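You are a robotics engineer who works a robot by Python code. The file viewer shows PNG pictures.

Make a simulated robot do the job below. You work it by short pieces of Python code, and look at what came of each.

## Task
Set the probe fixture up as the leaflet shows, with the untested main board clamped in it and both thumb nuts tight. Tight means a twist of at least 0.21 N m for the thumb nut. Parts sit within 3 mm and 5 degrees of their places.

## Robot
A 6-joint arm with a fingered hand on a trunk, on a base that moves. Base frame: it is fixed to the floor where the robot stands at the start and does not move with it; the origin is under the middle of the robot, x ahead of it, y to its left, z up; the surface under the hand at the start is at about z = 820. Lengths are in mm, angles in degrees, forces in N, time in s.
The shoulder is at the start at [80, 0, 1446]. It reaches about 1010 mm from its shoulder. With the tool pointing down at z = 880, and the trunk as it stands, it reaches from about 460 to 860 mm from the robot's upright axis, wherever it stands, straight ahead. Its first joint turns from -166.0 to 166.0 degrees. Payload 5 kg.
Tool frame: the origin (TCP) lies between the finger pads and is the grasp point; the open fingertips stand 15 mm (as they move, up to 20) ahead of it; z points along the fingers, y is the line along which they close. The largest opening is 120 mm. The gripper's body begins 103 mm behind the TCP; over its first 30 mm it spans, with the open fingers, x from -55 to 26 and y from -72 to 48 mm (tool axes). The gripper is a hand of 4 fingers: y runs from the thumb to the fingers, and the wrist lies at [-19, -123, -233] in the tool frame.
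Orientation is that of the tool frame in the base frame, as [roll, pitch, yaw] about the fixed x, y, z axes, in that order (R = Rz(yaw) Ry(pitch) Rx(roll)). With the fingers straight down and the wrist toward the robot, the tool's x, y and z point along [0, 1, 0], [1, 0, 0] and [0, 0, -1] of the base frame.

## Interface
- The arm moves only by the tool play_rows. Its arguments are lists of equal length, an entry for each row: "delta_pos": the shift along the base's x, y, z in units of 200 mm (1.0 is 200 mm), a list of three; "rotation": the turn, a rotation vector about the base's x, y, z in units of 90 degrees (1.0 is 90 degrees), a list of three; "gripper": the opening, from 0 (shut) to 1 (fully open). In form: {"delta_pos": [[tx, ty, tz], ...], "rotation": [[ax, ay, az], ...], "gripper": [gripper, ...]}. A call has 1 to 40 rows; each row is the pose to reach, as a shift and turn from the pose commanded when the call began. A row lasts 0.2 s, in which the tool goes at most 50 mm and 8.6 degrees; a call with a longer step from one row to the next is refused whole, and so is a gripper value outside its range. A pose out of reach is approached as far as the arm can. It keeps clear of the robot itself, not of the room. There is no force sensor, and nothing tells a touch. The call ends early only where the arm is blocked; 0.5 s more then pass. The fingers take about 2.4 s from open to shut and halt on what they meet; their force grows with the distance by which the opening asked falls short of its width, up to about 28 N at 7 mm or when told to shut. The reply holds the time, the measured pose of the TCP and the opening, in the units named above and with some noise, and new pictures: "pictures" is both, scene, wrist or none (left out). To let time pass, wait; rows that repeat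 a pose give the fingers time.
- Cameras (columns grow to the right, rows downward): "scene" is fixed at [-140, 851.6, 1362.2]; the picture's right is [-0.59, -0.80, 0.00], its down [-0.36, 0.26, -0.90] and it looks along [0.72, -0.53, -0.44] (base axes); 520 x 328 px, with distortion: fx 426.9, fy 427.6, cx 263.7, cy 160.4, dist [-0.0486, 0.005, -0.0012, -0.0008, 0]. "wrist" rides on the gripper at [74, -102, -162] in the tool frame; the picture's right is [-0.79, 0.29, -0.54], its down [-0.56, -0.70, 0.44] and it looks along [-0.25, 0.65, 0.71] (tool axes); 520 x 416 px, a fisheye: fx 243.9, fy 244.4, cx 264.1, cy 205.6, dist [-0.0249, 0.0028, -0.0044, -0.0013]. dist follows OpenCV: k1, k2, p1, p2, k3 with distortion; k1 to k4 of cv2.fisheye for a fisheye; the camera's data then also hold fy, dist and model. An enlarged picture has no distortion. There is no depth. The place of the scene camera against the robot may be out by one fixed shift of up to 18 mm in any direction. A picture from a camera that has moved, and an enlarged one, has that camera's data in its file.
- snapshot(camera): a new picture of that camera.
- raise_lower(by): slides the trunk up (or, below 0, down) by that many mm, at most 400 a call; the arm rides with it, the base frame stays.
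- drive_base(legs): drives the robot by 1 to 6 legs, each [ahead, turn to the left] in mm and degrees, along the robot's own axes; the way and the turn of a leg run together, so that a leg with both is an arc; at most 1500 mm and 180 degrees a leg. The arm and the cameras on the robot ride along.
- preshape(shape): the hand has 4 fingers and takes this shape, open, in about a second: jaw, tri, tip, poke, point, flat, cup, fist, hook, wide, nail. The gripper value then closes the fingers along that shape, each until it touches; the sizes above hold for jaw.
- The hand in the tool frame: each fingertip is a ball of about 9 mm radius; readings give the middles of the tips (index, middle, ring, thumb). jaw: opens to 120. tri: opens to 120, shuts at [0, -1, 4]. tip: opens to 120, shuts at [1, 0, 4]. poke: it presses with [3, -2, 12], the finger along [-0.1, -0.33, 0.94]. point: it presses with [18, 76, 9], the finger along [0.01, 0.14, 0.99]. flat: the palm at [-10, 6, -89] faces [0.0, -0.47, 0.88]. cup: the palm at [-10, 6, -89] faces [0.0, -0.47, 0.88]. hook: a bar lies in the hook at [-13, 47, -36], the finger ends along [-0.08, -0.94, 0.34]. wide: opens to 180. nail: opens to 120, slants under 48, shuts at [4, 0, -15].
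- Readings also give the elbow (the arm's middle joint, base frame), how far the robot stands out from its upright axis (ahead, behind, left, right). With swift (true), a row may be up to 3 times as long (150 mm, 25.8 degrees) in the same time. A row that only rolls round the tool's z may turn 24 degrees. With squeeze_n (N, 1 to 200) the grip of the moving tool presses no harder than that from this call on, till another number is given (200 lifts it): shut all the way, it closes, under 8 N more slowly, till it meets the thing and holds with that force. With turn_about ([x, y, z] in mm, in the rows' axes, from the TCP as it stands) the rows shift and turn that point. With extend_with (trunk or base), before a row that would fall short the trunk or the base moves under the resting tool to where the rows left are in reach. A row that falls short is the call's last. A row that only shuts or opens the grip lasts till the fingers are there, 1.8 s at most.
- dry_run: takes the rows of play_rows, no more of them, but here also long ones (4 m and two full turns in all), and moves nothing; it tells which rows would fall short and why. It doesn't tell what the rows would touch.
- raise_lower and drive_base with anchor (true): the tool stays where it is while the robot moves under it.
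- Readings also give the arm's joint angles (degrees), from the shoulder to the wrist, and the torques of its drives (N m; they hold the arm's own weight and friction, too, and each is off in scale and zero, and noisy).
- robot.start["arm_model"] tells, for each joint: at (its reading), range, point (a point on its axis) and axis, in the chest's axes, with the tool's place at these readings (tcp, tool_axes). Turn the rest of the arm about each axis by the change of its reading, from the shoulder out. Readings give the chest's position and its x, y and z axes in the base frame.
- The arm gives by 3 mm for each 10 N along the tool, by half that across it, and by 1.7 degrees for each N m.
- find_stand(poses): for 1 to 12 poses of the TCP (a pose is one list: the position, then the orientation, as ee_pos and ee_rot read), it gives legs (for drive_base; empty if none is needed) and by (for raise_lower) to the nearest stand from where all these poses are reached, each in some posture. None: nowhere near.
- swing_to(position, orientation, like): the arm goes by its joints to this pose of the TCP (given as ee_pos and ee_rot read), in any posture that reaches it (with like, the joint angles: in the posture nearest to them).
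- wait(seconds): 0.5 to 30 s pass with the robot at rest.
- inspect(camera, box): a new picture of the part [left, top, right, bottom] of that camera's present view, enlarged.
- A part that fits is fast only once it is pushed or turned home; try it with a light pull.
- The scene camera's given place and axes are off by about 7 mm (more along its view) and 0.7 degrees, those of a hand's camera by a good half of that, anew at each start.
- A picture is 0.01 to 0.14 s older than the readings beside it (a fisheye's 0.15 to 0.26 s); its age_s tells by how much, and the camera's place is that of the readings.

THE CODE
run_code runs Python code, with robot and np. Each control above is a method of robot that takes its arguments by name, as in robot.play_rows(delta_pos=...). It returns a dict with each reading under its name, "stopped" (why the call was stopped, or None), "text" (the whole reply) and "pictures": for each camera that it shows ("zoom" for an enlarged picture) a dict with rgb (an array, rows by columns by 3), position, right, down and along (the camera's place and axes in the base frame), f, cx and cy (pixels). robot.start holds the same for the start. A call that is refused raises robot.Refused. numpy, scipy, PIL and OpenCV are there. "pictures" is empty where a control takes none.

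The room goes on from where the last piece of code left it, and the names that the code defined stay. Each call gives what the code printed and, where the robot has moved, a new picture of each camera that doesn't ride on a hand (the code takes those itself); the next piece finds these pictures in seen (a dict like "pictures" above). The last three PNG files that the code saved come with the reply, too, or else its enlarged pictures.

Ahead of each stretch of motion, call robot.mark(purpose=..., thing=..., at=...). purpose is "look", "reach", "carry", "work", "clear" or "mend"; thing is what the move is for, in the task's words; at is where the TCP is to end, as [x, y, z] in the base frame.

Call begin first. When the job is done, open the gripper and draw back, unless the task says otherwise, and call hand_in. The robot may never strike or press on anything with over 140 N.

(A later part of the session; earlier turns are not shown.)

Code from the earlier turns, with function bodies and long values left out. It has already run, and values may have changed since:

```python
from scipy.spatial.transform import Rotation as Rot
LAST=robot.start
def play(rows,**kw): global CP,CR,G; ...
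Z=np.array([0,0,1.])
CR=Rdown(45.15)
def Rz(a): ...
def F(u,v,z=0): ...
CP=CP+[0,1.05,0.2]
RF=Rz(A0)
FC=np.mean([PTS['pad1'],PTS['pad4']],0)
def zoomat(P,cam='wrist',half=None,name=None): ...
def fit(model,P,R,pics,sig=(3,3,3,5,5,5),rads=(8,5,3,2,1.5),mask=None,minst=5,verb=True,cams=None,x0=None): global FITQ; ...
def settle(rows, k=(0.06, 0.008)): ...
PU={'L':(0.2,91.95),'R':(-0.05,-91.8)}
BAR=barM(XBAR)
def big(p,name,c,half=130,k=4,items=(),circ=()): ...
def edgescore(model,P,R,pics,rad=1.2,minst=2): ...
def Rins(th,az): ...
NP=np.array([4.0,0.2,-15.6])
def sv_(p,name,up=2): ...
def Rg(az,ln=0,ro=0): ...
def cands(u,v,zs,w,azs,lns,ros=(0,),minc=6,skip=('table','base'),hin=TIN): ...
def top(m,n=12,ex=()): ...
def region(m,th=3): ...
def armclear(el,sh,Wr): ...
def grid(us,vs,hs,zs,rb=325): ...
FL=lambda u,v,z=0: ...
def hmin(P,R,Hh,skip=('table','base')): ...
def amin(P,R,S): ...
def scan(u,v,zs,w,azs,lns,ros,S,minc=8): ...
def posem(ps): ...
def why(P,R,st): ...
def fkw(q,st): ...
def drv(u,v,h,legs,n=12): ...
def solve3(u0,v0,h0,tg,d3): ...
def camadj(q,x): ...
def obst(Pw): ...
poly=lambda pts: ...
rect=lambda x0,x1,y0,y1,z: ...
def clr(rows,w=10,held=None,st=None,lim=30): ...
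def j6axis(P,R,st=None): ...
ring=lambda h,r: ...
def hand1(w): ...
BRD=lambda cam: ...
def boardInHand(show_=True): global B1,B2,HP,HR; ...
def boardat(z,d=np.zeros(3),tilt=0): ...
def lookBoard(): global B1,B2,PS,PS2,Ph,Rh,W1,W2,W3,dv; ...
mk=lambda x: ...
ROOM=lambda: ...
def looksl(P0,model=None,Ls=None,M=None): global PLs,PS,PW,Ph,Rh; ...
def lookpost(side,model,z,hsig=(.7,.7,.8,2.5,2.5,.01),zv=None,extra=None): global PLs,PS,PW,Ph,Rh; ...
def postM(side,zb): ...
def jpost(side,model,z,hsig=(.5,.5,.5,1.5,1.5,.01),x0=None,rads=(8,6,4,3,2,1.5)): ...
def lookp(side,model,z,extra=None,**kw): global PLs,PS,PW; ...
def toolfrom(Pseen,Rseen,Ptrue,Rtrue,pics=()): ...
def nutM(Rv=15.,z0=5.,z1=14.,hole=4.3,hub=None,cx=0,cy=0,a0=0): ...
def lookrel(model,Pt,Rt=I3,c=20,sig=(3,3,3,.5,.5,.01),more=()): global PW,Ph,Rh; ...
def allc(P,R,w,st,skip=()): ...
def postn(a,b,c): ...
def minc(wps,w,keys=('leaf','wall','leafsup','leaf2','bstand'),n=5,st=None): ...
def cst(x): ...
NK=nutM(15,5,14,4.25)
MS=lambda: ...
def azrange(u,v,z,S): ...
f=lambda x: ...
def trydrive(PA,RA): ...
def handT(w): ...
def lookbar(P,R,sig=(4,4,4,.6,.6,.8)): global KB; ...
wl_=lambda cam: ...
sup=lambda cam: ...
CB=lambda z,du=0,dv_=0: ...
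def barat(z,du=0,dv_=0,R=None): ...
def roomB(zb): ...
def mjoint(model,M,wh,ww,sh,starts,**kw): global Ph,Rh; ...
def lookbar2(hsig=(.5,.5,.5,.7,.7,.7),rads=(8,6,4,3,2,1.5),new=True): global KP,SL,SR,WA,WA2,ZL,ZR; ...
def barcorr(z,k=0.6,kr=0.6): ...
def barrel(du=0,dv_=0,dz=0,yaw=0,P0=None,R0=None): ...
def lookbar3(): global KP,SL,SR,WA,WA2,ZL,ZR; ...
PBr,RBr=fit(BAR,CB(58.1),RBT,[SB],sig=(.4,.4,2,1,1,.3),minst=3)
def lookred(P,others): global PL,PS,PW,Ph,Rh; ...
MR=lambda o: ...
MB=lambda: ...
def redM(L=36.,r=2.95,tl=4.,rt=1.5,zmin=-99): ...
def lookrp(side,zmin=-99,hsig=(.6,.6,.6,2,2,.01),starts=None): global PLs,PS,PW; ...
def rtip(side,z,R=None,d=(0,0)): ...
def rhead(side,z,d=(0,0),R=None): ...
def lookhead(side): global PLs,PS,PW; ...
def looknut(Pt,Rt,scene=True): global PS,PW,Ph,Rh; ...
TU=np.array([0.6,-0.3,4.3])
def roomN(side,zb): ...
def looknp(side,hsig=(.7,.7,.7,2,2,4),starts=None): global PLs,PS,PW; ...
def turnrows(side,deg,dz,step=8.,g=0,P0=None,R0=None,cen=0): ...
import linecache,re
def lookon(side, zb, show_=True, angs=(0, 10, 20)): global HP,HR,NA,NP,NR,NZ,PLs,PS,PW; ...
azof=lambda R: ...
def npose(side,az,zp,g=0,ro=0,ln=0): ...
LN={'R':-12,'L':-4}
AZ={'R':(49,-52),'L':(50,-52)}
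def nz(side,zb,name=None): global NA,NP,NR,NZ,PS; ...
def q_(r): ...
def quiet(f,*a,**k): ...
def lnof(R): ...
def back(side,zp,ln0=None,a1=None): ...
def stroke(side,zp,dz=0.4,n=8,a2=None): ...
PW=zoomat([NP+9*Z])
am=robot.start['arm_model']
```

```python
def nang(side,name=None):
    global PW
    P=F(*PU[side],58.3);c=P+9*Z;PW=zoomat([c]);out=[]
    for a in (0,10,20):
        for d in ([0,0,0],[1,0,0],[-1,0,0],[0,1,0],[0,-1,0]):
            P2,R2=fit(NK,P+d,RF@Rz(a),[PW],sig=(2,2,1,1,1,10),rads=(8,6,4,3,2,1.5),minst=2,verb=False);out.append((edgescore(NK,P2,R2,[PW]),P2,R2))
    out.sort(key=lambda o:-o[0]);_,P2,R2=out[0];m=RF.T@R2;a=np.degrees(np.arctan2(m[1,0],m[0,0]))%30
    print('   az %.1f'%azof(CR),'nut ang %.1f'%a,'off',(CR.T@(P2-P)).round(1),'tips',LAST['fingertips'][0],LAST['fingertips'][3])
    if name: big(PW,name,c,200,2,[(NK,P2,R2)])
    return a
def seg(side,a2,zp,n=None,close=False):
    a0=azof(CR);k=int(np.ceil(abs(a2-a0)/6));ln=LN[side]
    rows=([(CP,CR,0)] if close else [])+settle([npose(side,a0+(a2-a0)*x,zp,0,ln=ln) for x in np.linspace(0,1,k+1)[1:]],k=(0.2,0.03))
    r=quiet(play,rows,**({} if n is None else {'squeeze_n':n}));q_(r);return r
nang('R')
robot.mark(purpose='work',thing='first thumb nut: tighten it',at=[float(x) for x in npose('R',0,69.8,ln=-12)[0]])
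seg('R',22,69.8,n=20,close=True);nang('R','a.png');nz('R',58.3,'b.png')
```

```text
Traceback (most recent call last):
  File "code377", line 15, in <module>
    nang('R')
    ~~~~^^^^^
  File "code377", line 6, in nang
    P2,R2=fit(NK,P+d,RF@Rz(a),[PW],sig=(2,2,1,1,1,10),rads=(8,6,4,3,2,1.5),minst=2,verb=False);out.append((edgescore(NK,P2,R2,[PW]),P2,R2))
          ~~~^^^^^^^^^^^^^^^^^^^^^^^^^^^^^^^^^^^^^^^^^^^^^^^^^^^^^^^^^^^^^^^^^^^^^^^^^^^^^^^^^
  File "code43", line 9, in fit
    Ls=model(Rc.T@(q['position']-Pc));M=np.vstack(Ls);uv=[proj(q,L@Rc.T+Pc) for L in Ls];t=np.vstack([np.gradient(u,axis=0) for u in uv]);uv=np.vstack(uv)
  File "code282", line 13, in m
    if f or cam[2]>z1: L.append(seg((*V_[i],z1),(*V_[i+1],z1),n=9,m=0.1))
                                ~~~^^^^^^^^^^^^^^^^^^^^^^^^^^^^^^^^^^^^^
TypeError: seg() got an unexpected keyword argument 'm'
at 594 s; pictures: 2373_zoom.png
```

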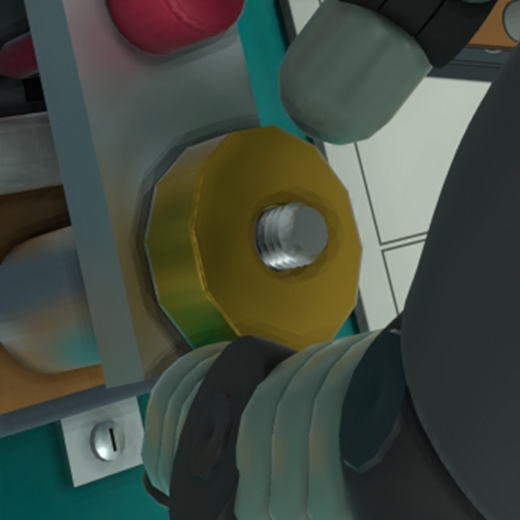

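```python
tseg=seg
ks=sorted([k for k in linecache.cache if k.startswith('code')],key=lambda s:int(re.sub(r'\D','',s) or 0))
L_=linecache.cache['code27'][2];j=2
while L_[j].startswith(' '): j+=1
exec(''.join(L_[1:j]));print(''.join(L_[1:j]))
nang('R')
robot.mark(purpose='work',thing='first thumb nut: tighten it',at=[float(x) for x in npose('R',0,69.8,ln=-12)[0]])
tseg('R',22,69.8,n=20,close=True);nang('R','a.png');nz('R',58.3,'b.png')
```

```text
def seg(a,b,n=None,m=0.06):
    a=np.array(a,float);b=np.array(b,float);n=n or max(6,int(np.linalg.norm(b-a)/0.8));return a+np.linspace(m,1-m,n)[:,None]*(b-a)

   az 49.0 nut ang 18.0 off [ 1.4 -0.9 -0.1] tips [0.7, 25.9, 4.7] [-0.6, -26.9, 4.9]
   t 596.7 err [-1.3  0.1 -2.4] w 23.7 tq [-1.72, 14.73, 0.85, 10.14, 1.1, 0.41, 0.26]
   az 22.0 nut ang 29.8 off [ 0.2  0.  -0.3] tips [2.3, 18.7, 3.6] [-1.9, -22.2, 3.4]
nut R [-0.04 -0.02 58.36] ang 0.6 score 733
at 597 s; pictures: scene, a.png, b.png
```

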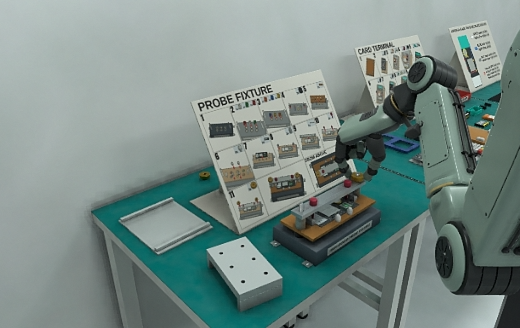

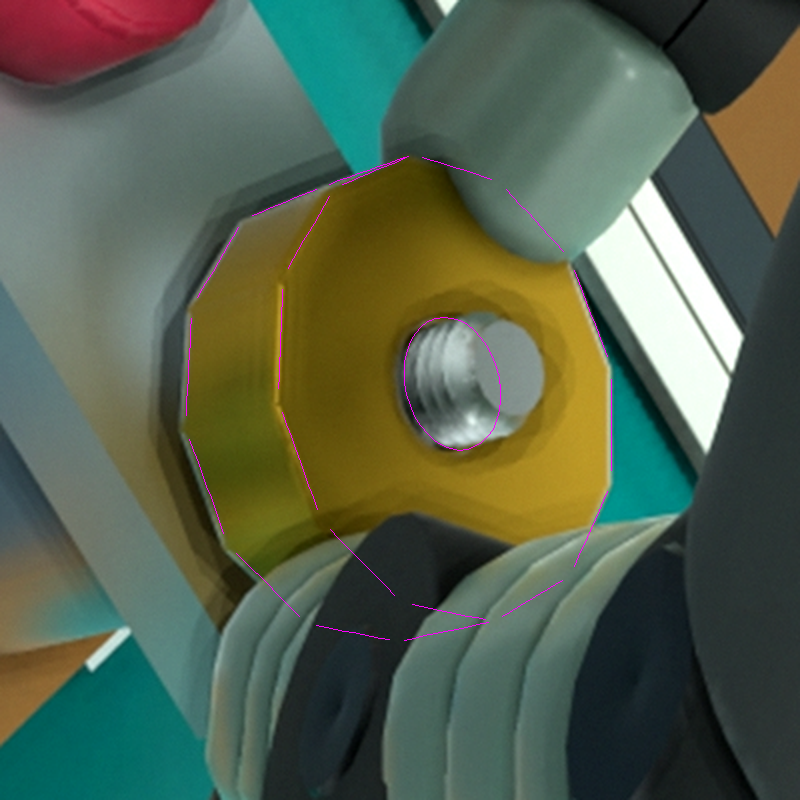

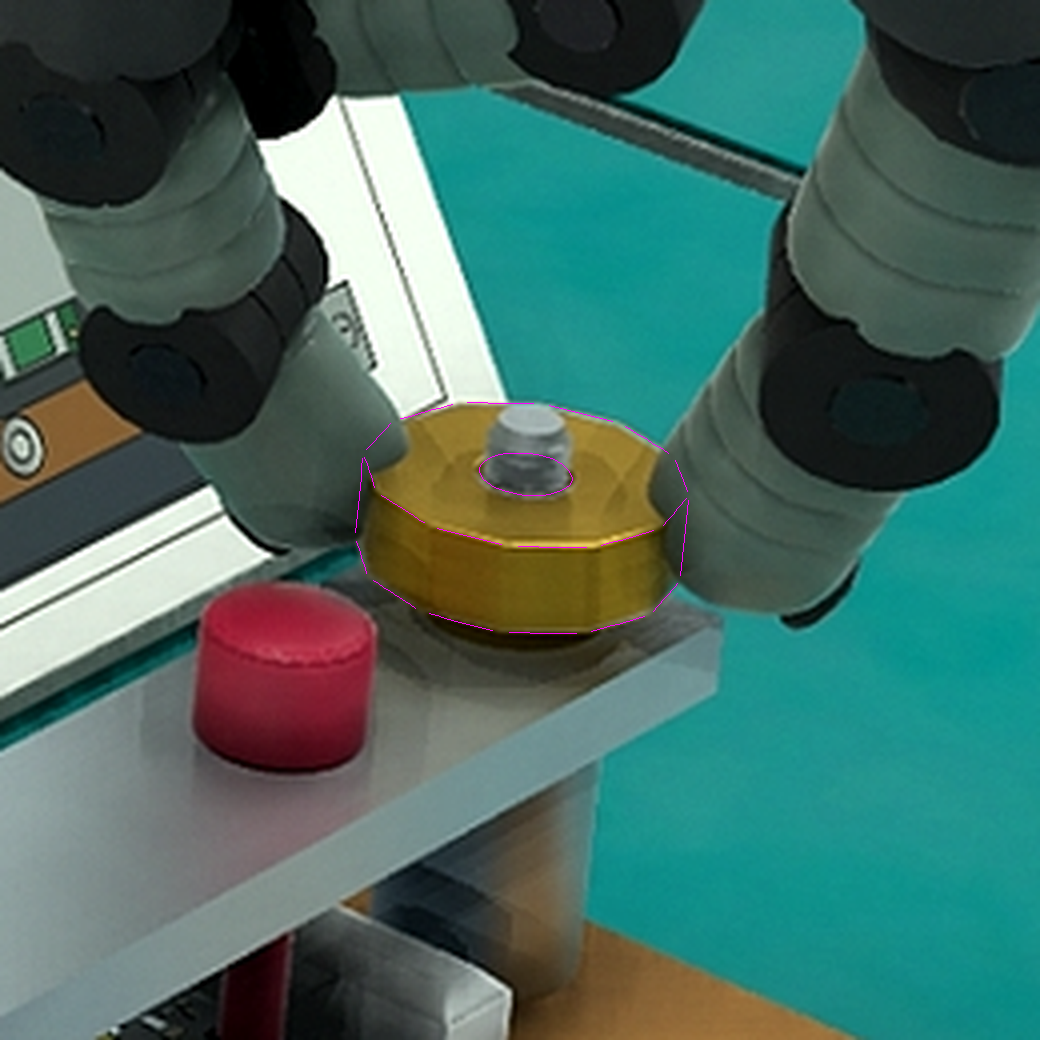

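```python
tseg('R',0,69.8);nang('R','a.png');nz('R',58.3,'b.png')
```

```text
t 598.0 err [-1.1 -0.6 -1. ] w 23.7 tq [-3.15, 12.7, 0.68, 10.01, 1.02, 0.84, 0.35]
   az -0.0 nut ang 6.2 off [ 0.5 -0.4 -1. ] tips [2.3, 18.7, 3.6] [0.2, -22.5, 3.0]
nut R [-0.   -0.01 58.25] ang 4.9 score 681
at 598 s; pictures: scene, a.png, b.png
```

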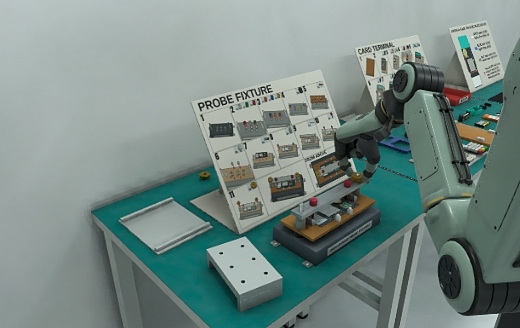

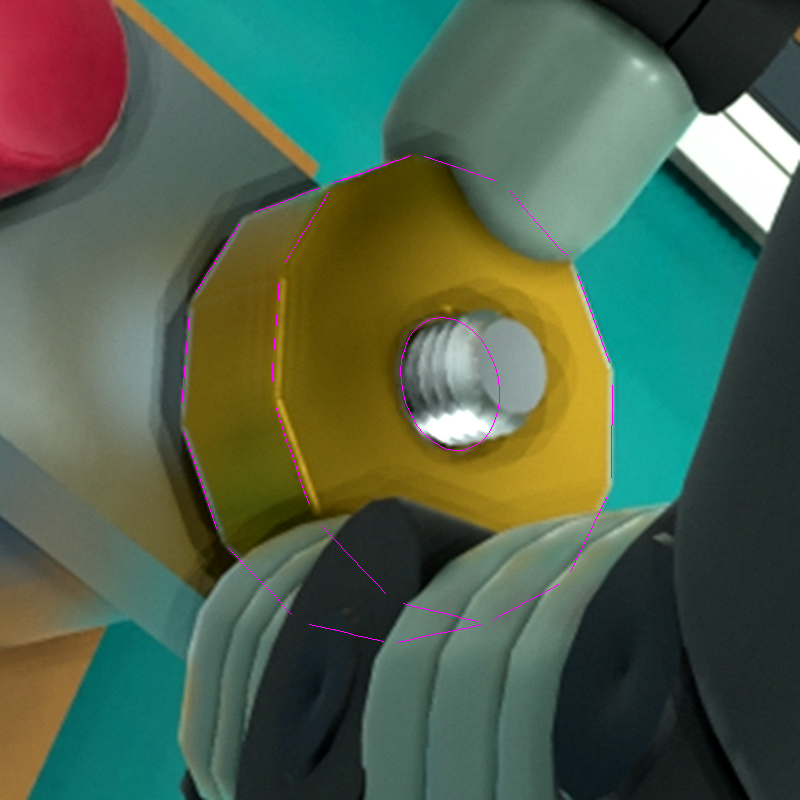

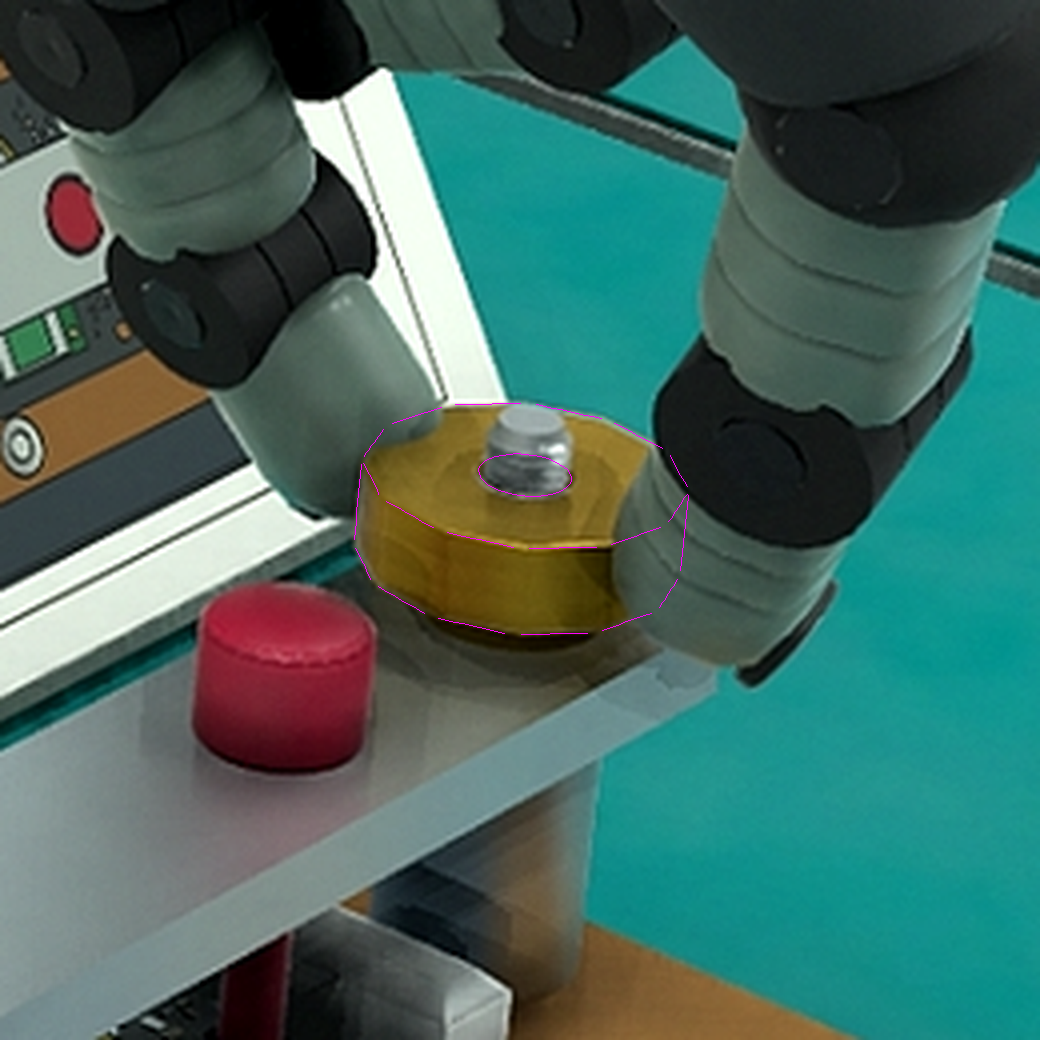

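```python
tseg('R',-25,69.9);nang('R','a.png');nz('R',58.2,'b.png')
```

```text
t 599.5 err [-1.8 -0.5 -0.9] w 23.6 tq [-3.24, 13.92, 0.7, 10.93, 0.5, 0.84, 0.33]
   az -25.0 nut ang 12.4 off [ 0.5 -0.3 -0.6] tips [2.3, 18.7, 3.6] [0.2, -22.5, 3.0]
nut R [-0.    0.01 58.16] ang 15.3 score 499
at 600 s; pictures: scene, a.png, b.png
```

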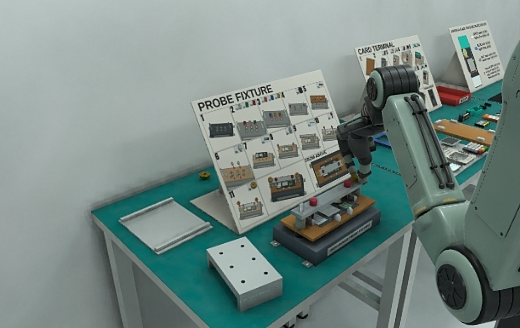

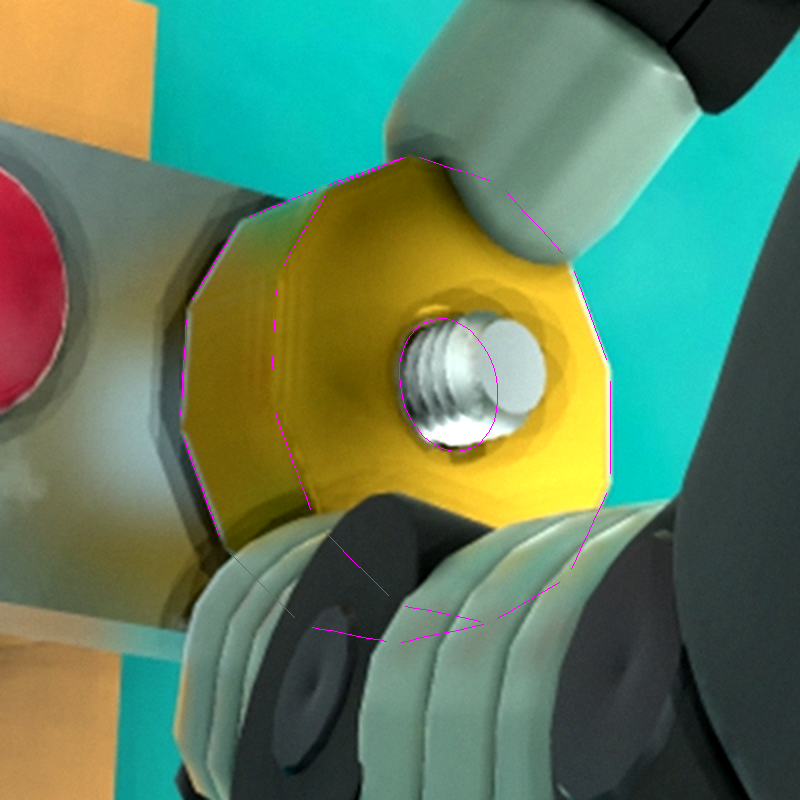

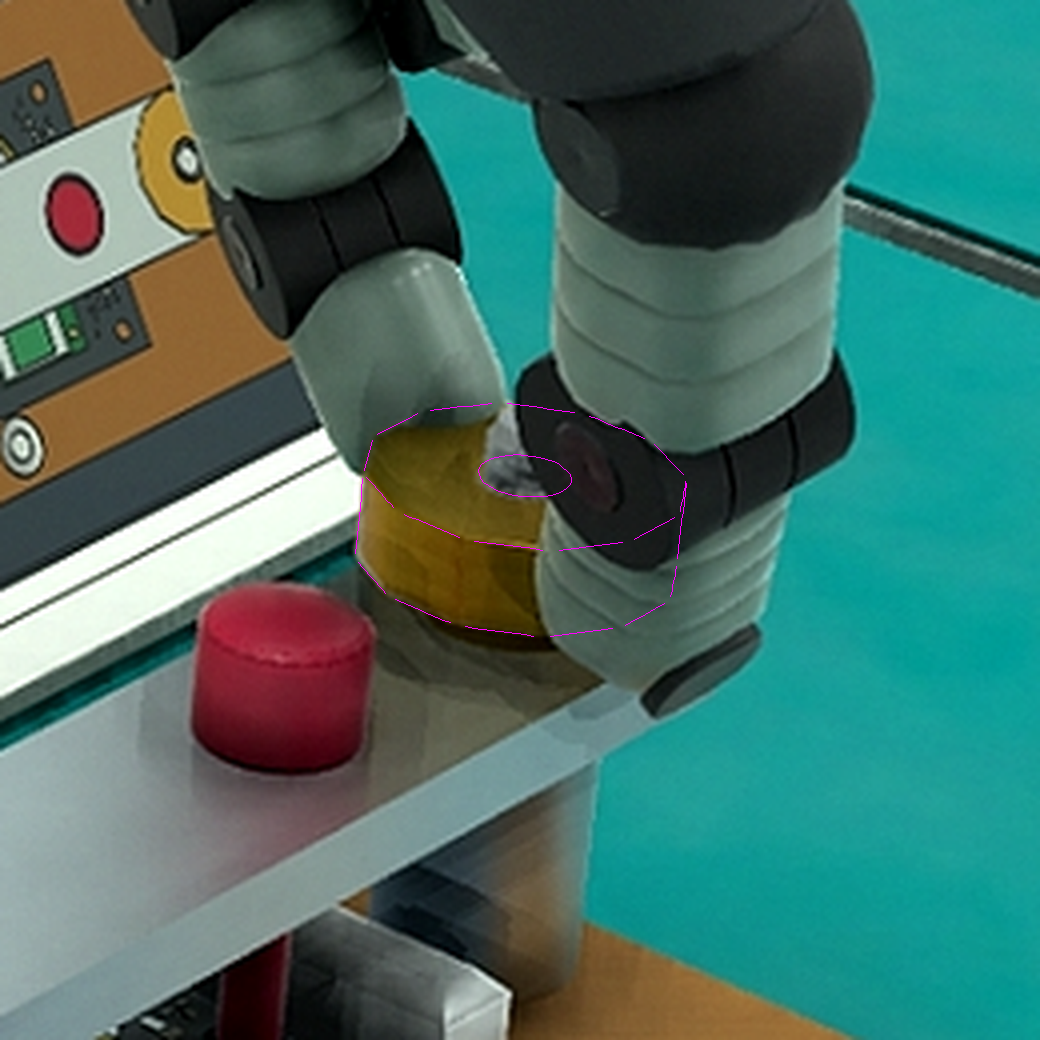

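```python
tseg('R',-51,70.0);nang('R','a.png')
```

```text
t 601.1 err [-1.2 -0.9 -1.2] w 23.5 tq [-2.98, 15.18, 0.72, 9.85, 0.01, 1.02, 0.33]
   az -51.0 nut ang 18.0 off [-0.3  1.   1. ] tips [0.9, 18.7, 4.4] [0.2, -22.5, 3.0]
at 601 s; pictures: scene, a.png
```

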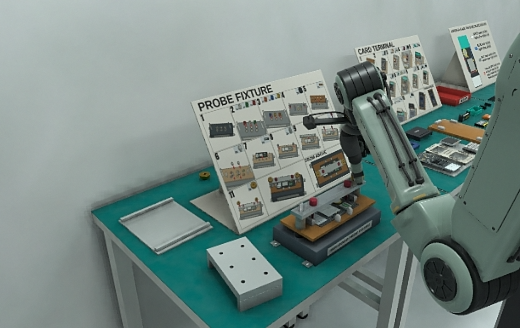

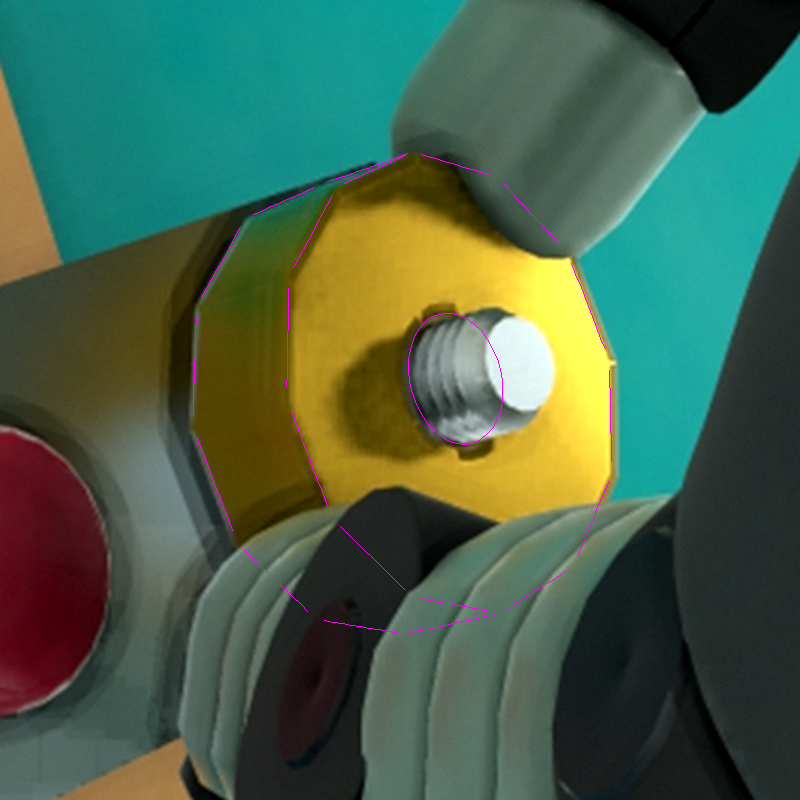

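```python
def back(side,zp,ln0=None,a1=None):
    a0=azof(CR);a1=AZ[side][0] if a1 is None else a1;z0=(CP+CR@TU-FC)[2];ln=LN[side];ln0=ln if ln0 is None else ln0
    n=max(3,int(np.ceil(abs(a1-a0)/15)));s=np.linspace(0,1,n+1)[1:];s=0.5*s+0.5*(1-np.cos(np.pi*s))/2
    rows=[(CP,CR,35/120)]+[npose(side,a0+(a1-a0)*x,z0+(zp-z0)*x+1.0*np.sin(np.pi*x),(35+min(1,3*x))/120,ln=ln0+(ln-ln0)*x) for x in s]
    return quiet(play,rows,swift=True)
q_(back('R',69.7));nz('R',58.1,'a.png')
PB_=zoomat([F(0,-92,50)],'scene');big(PB_,'b.png',F(0,-85,45),200,3,[(BAR,PBr,RBr)])
```

```text
t 604.2 err [ 0.1 -0.2  0.5] w 36.3 tq [-2.2, 18.53, 0.87, 9.26, 1.24, 0.42, 0.19]
nut R [-0.05 -0.03 58.14] ang 20.5 score 1017
at 604 s; pictures: scene, a.png, b.png
```

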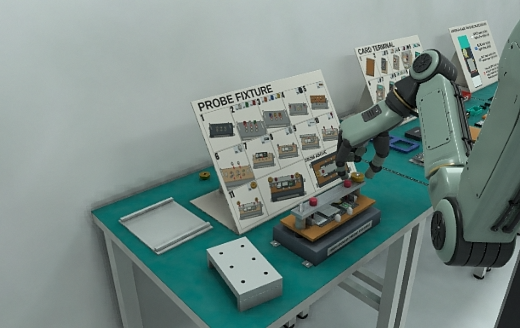

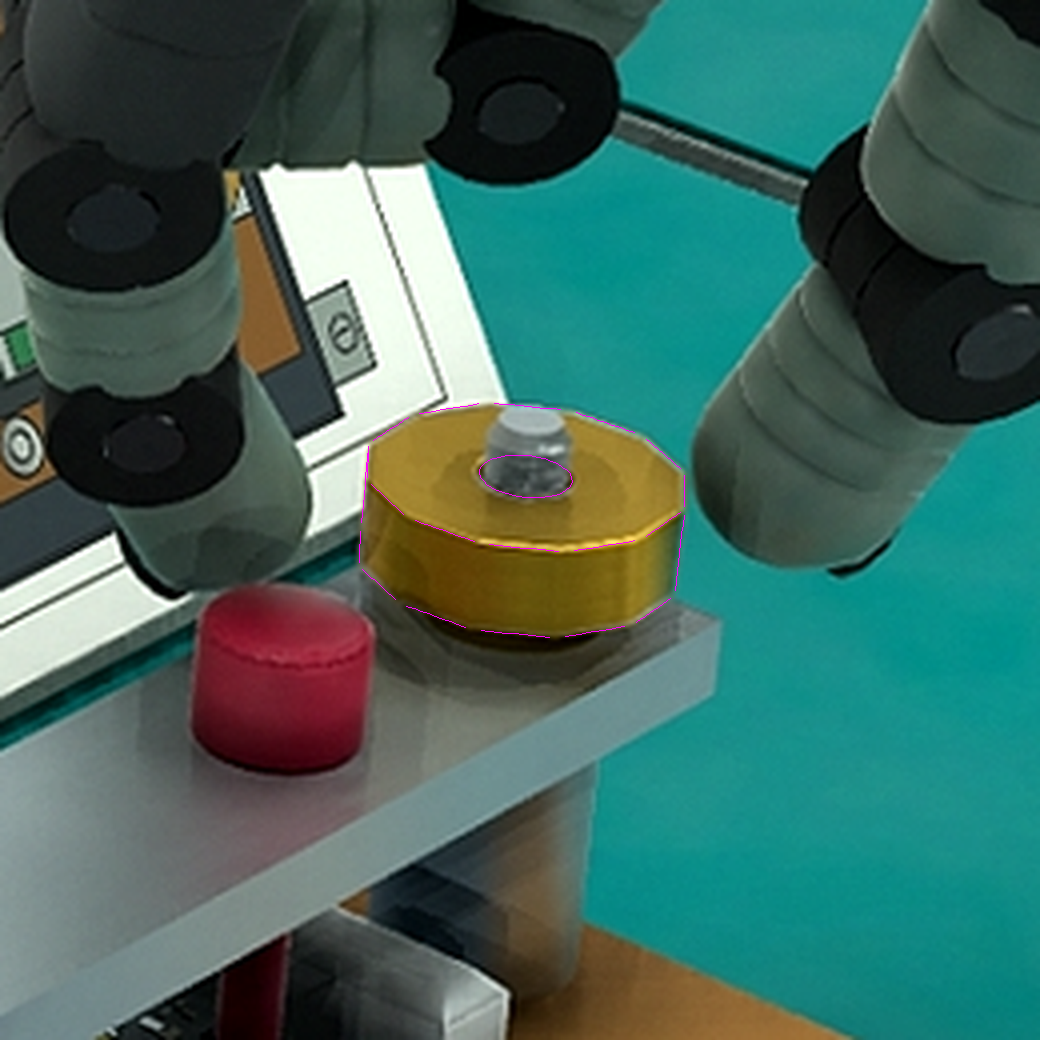

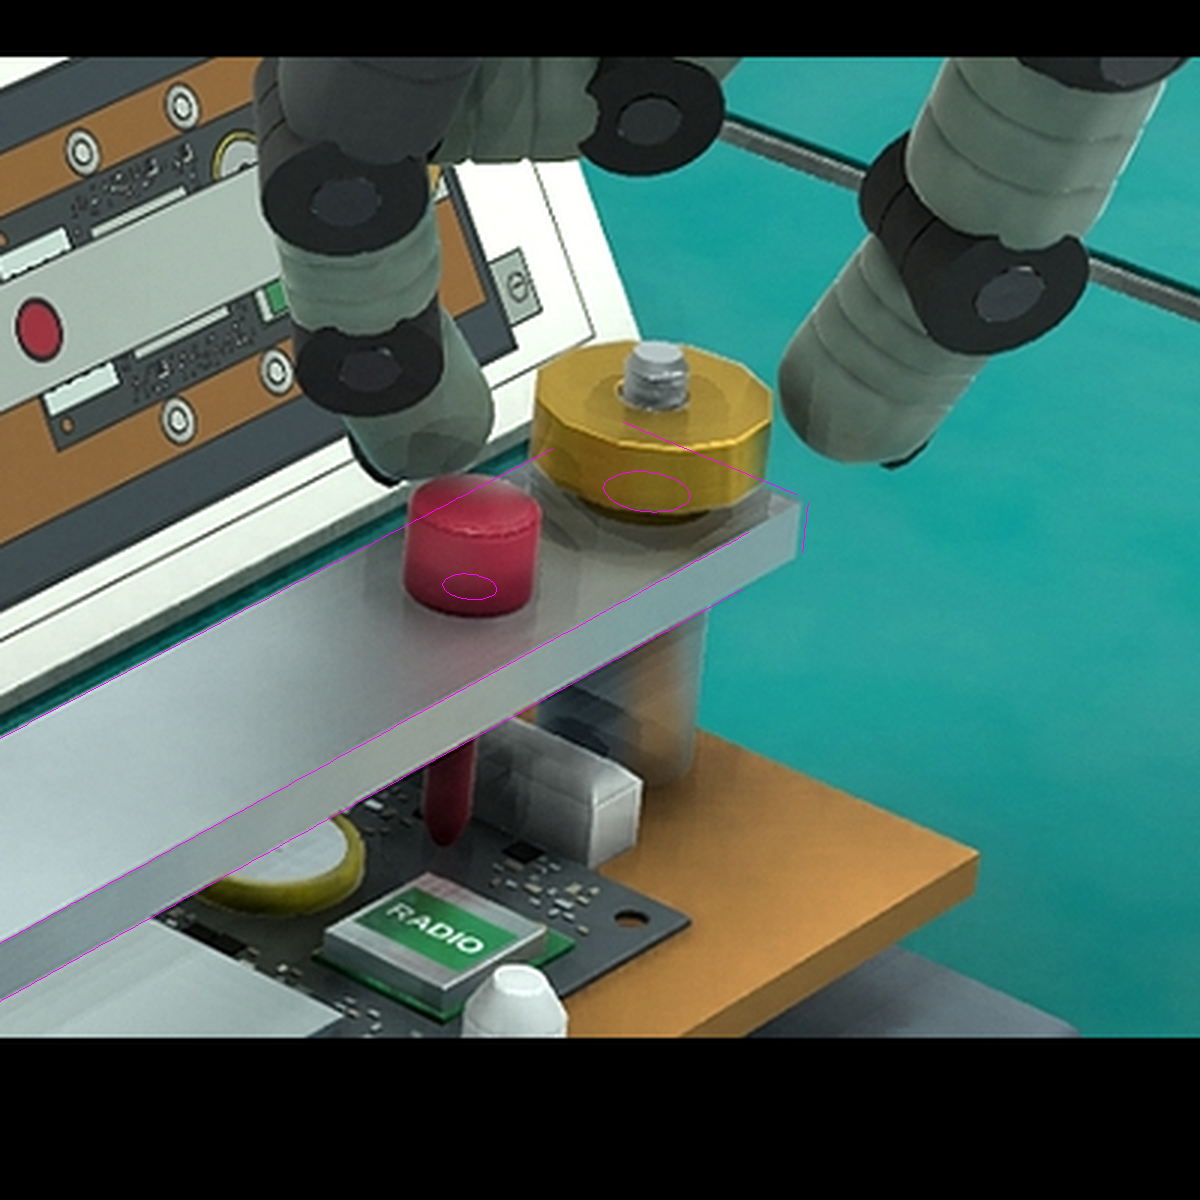

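```python
tseg('R',15,69.7,n=20,close=True);nang('R','a.png');nz('R',58.1,'b.png')
```

```text
t 607.2 err [ 0.1 -0.5 -0. ] w 23.5 tq [-0.79, 14.84, 0.71, 10.74, 0.59, 0.68, 0.22]
   az 15.0 nut ang 29.9 off [ 0.2 -1.1 -0.9] tips [1.9, 17.7, 4.2] [-0.4, -21.9, 2.4]
nut R [-0.04 -0.03 58.06] ang 26.4 score 807
at 607 s; pictures: scene, a.png, b.png
```

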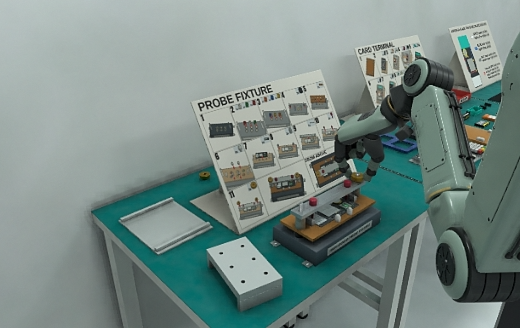

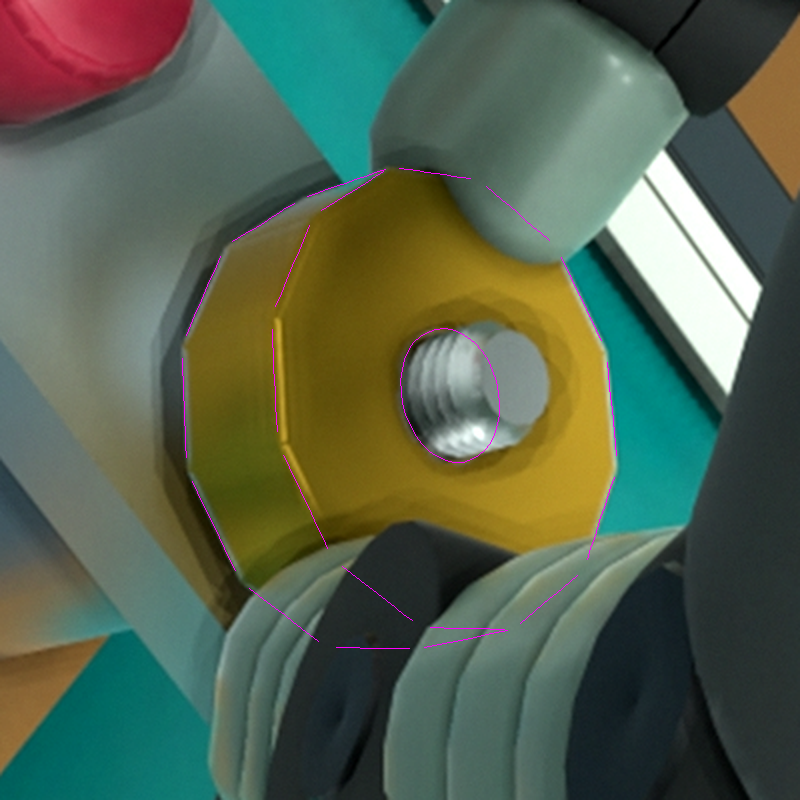

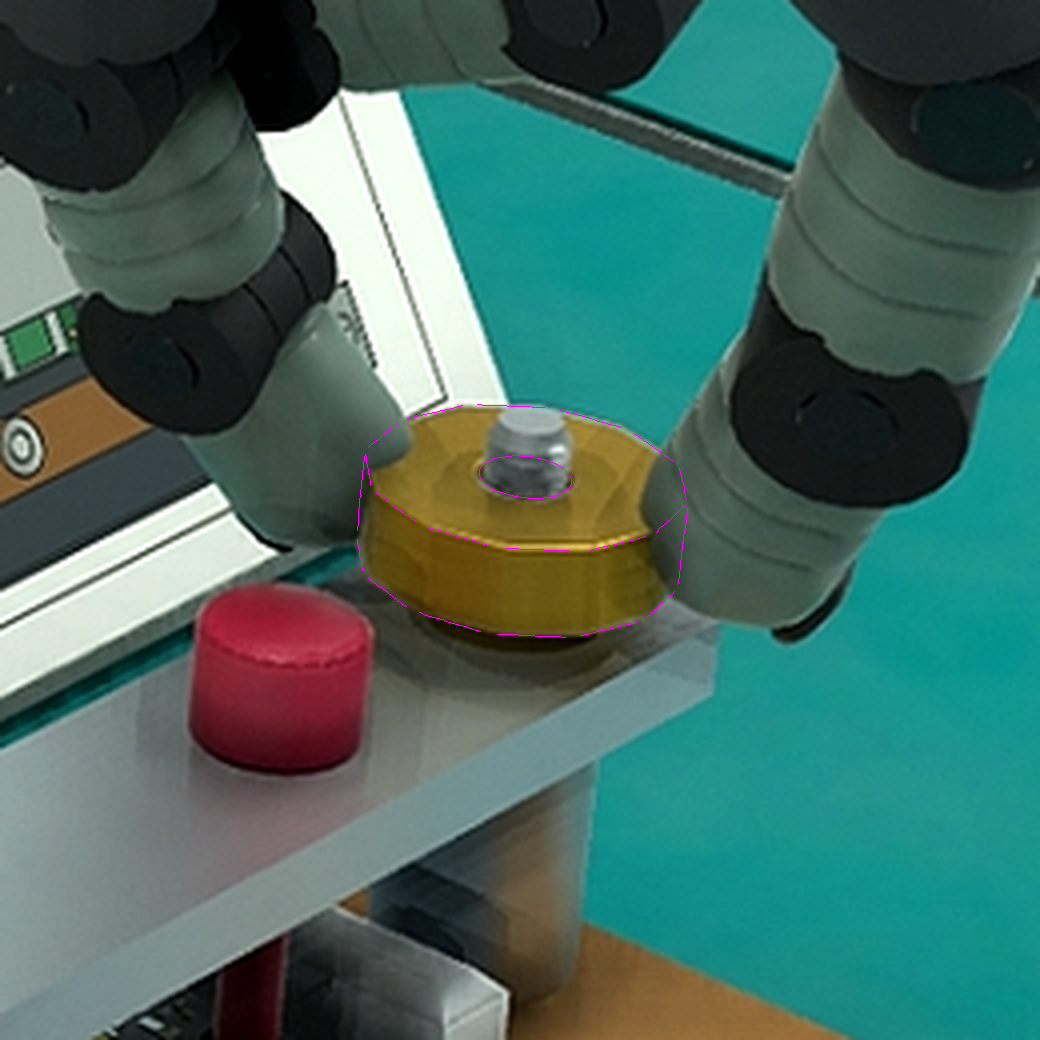

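```python
tseg('R',-15,69.8);nang('R','a.png');nz('R',58.0,'b.png')
```

```text
t 609.1 err [-0.3 -0.4  0.1] w 22.0 tq [-1.48, 13.26, 0.68, 9.67, 0.29, 0.88, 0.41]
   az -15.0 nut ang 0.7 off [-0.3 -0.6 -0.6] tips [0.9, 17.8, 4.8] [0.4, -22.4, 2.8]
nut R [ 0.    0.   57.99] ang 4.5 score 580
at 609 s; pictures: scene, a.png, b.png
```

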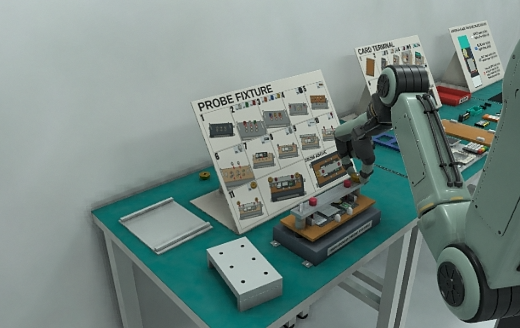

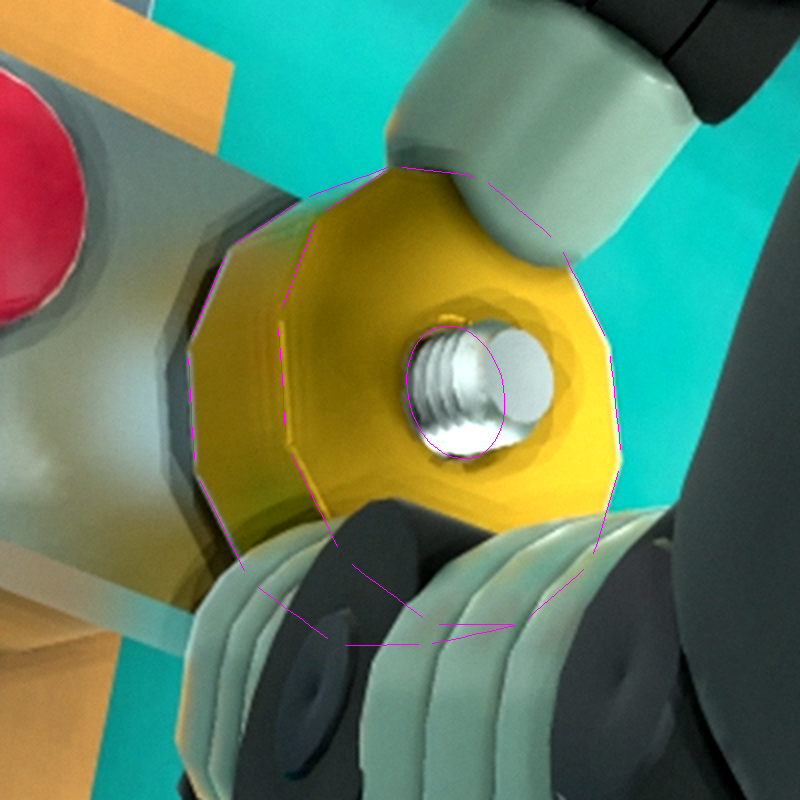

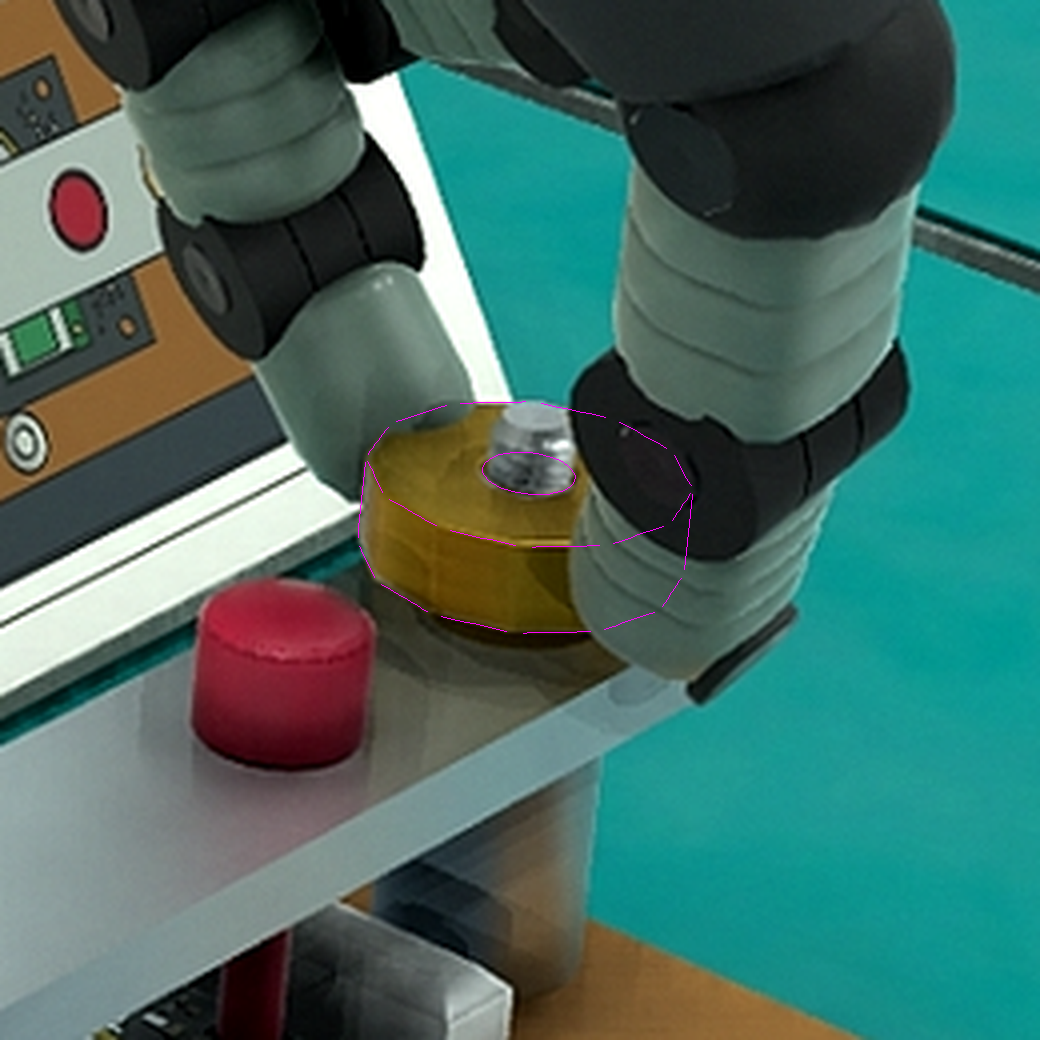

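```python
tseg('R',-50,70.0);nang('R','a.png')
r=robot.snapshot(camera='wrist');print(r.keys());print(r.get('joint torques'))
r=robot.inspect(camera='wrist',box=[200,150,300,250]);print(r.keys(),r.get('joint torques'))
```

```text
t 610.8 err [-0.6  0.7 -0.6] w 22.1 tq [-1.36, 14.39, 0.81, 9.61, -0.77, 0.48, 0.29]
   az -50.0 nut ang 3.7 off [-1.4  0.1  0.7] tips [0.9, 17.8, 4.8] [-2.5, -23.0, 3.0]
dict_keys(['stopped', 'text', 'taken', 'pictures'])
None
dict_keys(['stopped', 'text', '5.00 times; it has an f, cx and cy of its own', 'pictures']) None
at 611 s; pictures: scene, a.png
```

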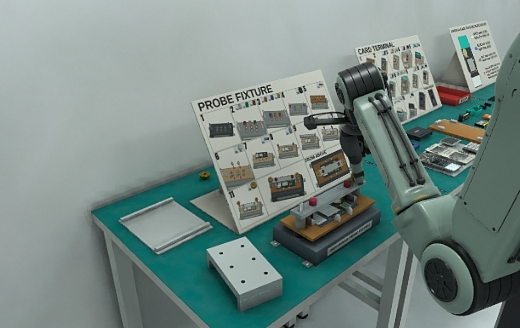

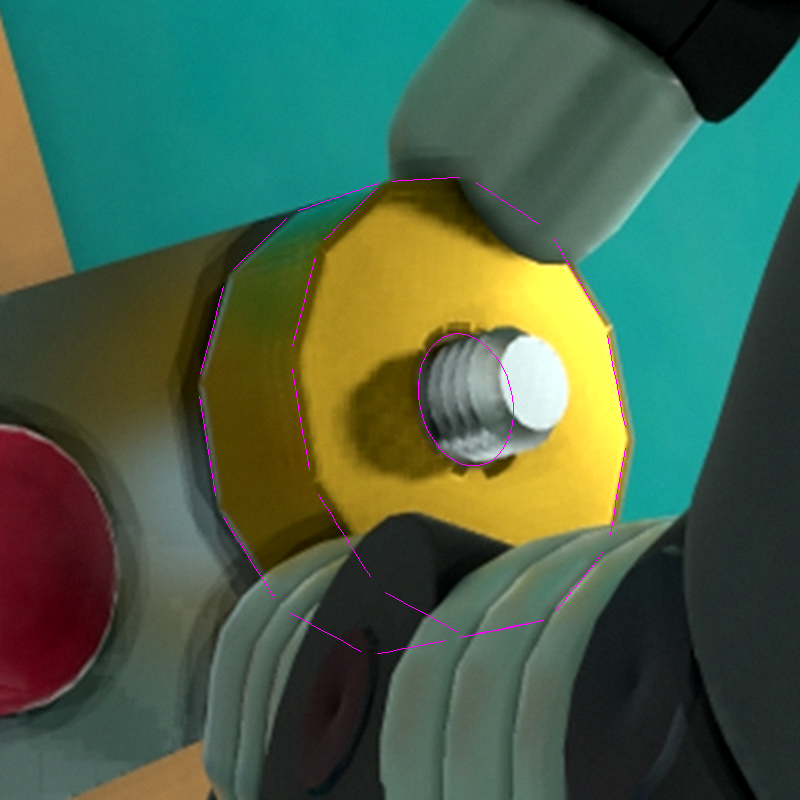

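```python
def tqavg(n=8):
    T=[];
    for i in range(n): r=robot.wait(seconds=0.5);T.append(r['joint torques'])
    T=np.array(T);print('   tq',T.mean(0).round(2),'sd',T.std(0).round(2));return T.mean(0),r
def jac(r,Pn):
    q=np.array(r['joint angles']);pts=np.array(am['point'],float);ax=np.array(am['axis'],float);Rr=np.eye(3);t=np.zeros(3);Ps=[];As=[]
    for i in range(7):
        p=Rr@pts[i]+t;a=Rr@ax[i];Ps.append(p);As.append(a)
        if i==2: continue
        D=Rot.from_rotvec(a/np.linalg.norm(a)*np.radians(q[i]-am['at'][i])).as_matrix();Rr=D@Rr;t=D@(t-p)+p
    C=np.array(r['chest axes']).T;c=np.array(r['chest position']);tcp=C@(Rr@np.array(am['tcp'])+t)+c
    Pn=Pn+(tcp-CP);J=[]
    for i in (0,1,3,4,5,6): p=C@Ps[i]+c;a=C@As[i];J.append(np.r_[np.cross(a,(Pn-p)/1000),a])
    return np.array(J)
def wrench(Tc,To,r,side):
    J=jac(r,F(*PU[side],69));d=(Tc-To)[[0,1,3,4,5,6]];sn=np.array([.25,.4,.3,.08,.06,.02]);sp=np.array([10,10,10,.08,.08,1.])
    H=J.T@(J/sn[:,None]**2)+np.diag(1/sp**2);x=np.linalg.solve(H,J.T@(d/sn**2));print('   hand on nut: force',(RF.T@x[:3]).round(1),'moment',(RF.T@x[3:]).round(3),'sd',np.sqrt(np.diag(np.linalg.inv(H))).round(2),'res',(d-J@x).round(2));return x
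Tc,r=tqavg();quiet(play,[(CP,CR,35/120)]);To,r=tqavg();wrench(Tc,To,r,'R');nang('R','a.png')
```

```text
tq [-1.7  14.11  0.72 10.06 -0.64  0.69  0.39] sd [0.16 0.26 0.07 0.11 0.08 0.04 0.03]
   tq [-1.82 14.55  0.75 10.1  -0.59  0.99  0.17] sd [0.07 0.08 0.12 0.12 0.01 0.02 0.01]
   hand on nut: force [-0.5  0.8 -0.1] moment [ 0.   -0.01 -0.29] sd [0.45 0.45 0.71 0.07 0.08 0.05] res [ 0.03 -0.06  0.04  0.01  0.    0.  ]
   az -50.0 nut ang 3.6 off [-0.7  0.4  0.6] tips [1.3, 27.1, 5.7] [0.4, -27.9, 3.7]
at 620 s; pictures: scene, a.png
```

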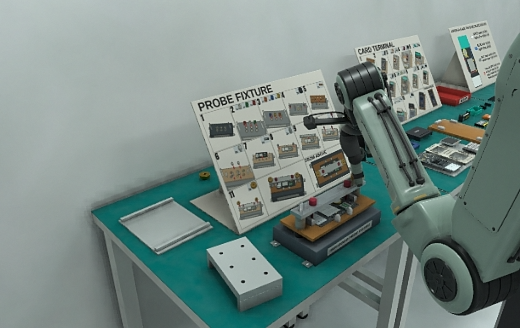

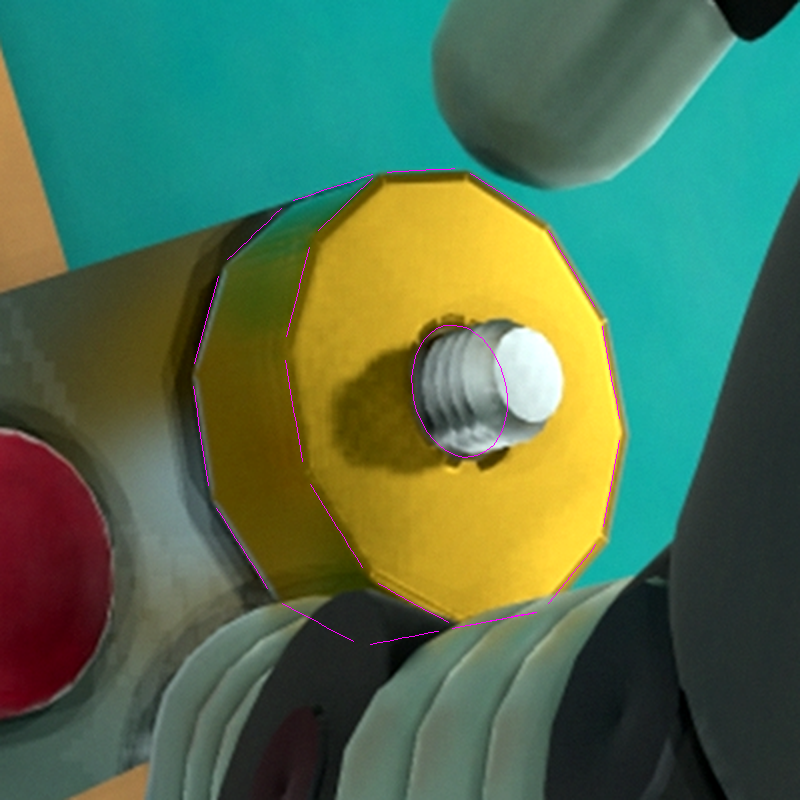

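```python
q_(back('R',69.6,a1=-8));nang('R')
tseg('R',-32,69.7,n=26,close=True);nang('R','a.png');Tc,r=tqavg(5)
```

```text
t 621.8 err [-0.2  1.5  0.1] w 35.2 tq [-1.6, 13.48, 0.63, 10.08, 0.32, 1.13, 0.2]
   az -8.0 nut ang 2.2 off [-0.4 -0.2  0.7] tips [1.3, 27.1, 5.7] [0.4, -27.9, 3.7]
   t 624.0 err [ 1.   3.2 -1.2] w 22.0 tq [1.92, 13.48, 0.63, 11.34, -2.51, 0.95, -0.12]
   az -32.0 nut ang 5.5 off [-2.2 -0.3  0.3] tips [3.3, 18.3, 3.4] [1.4, -22.5, 2.7]
   tq [ 2.13 13.62  0.69 11.07 -2.53  0.99 -0.08] sd [0.09 0.07 0.1  0.15 0.17 0.04 0.02]
at 627 s; pictures: scene, a.png
```

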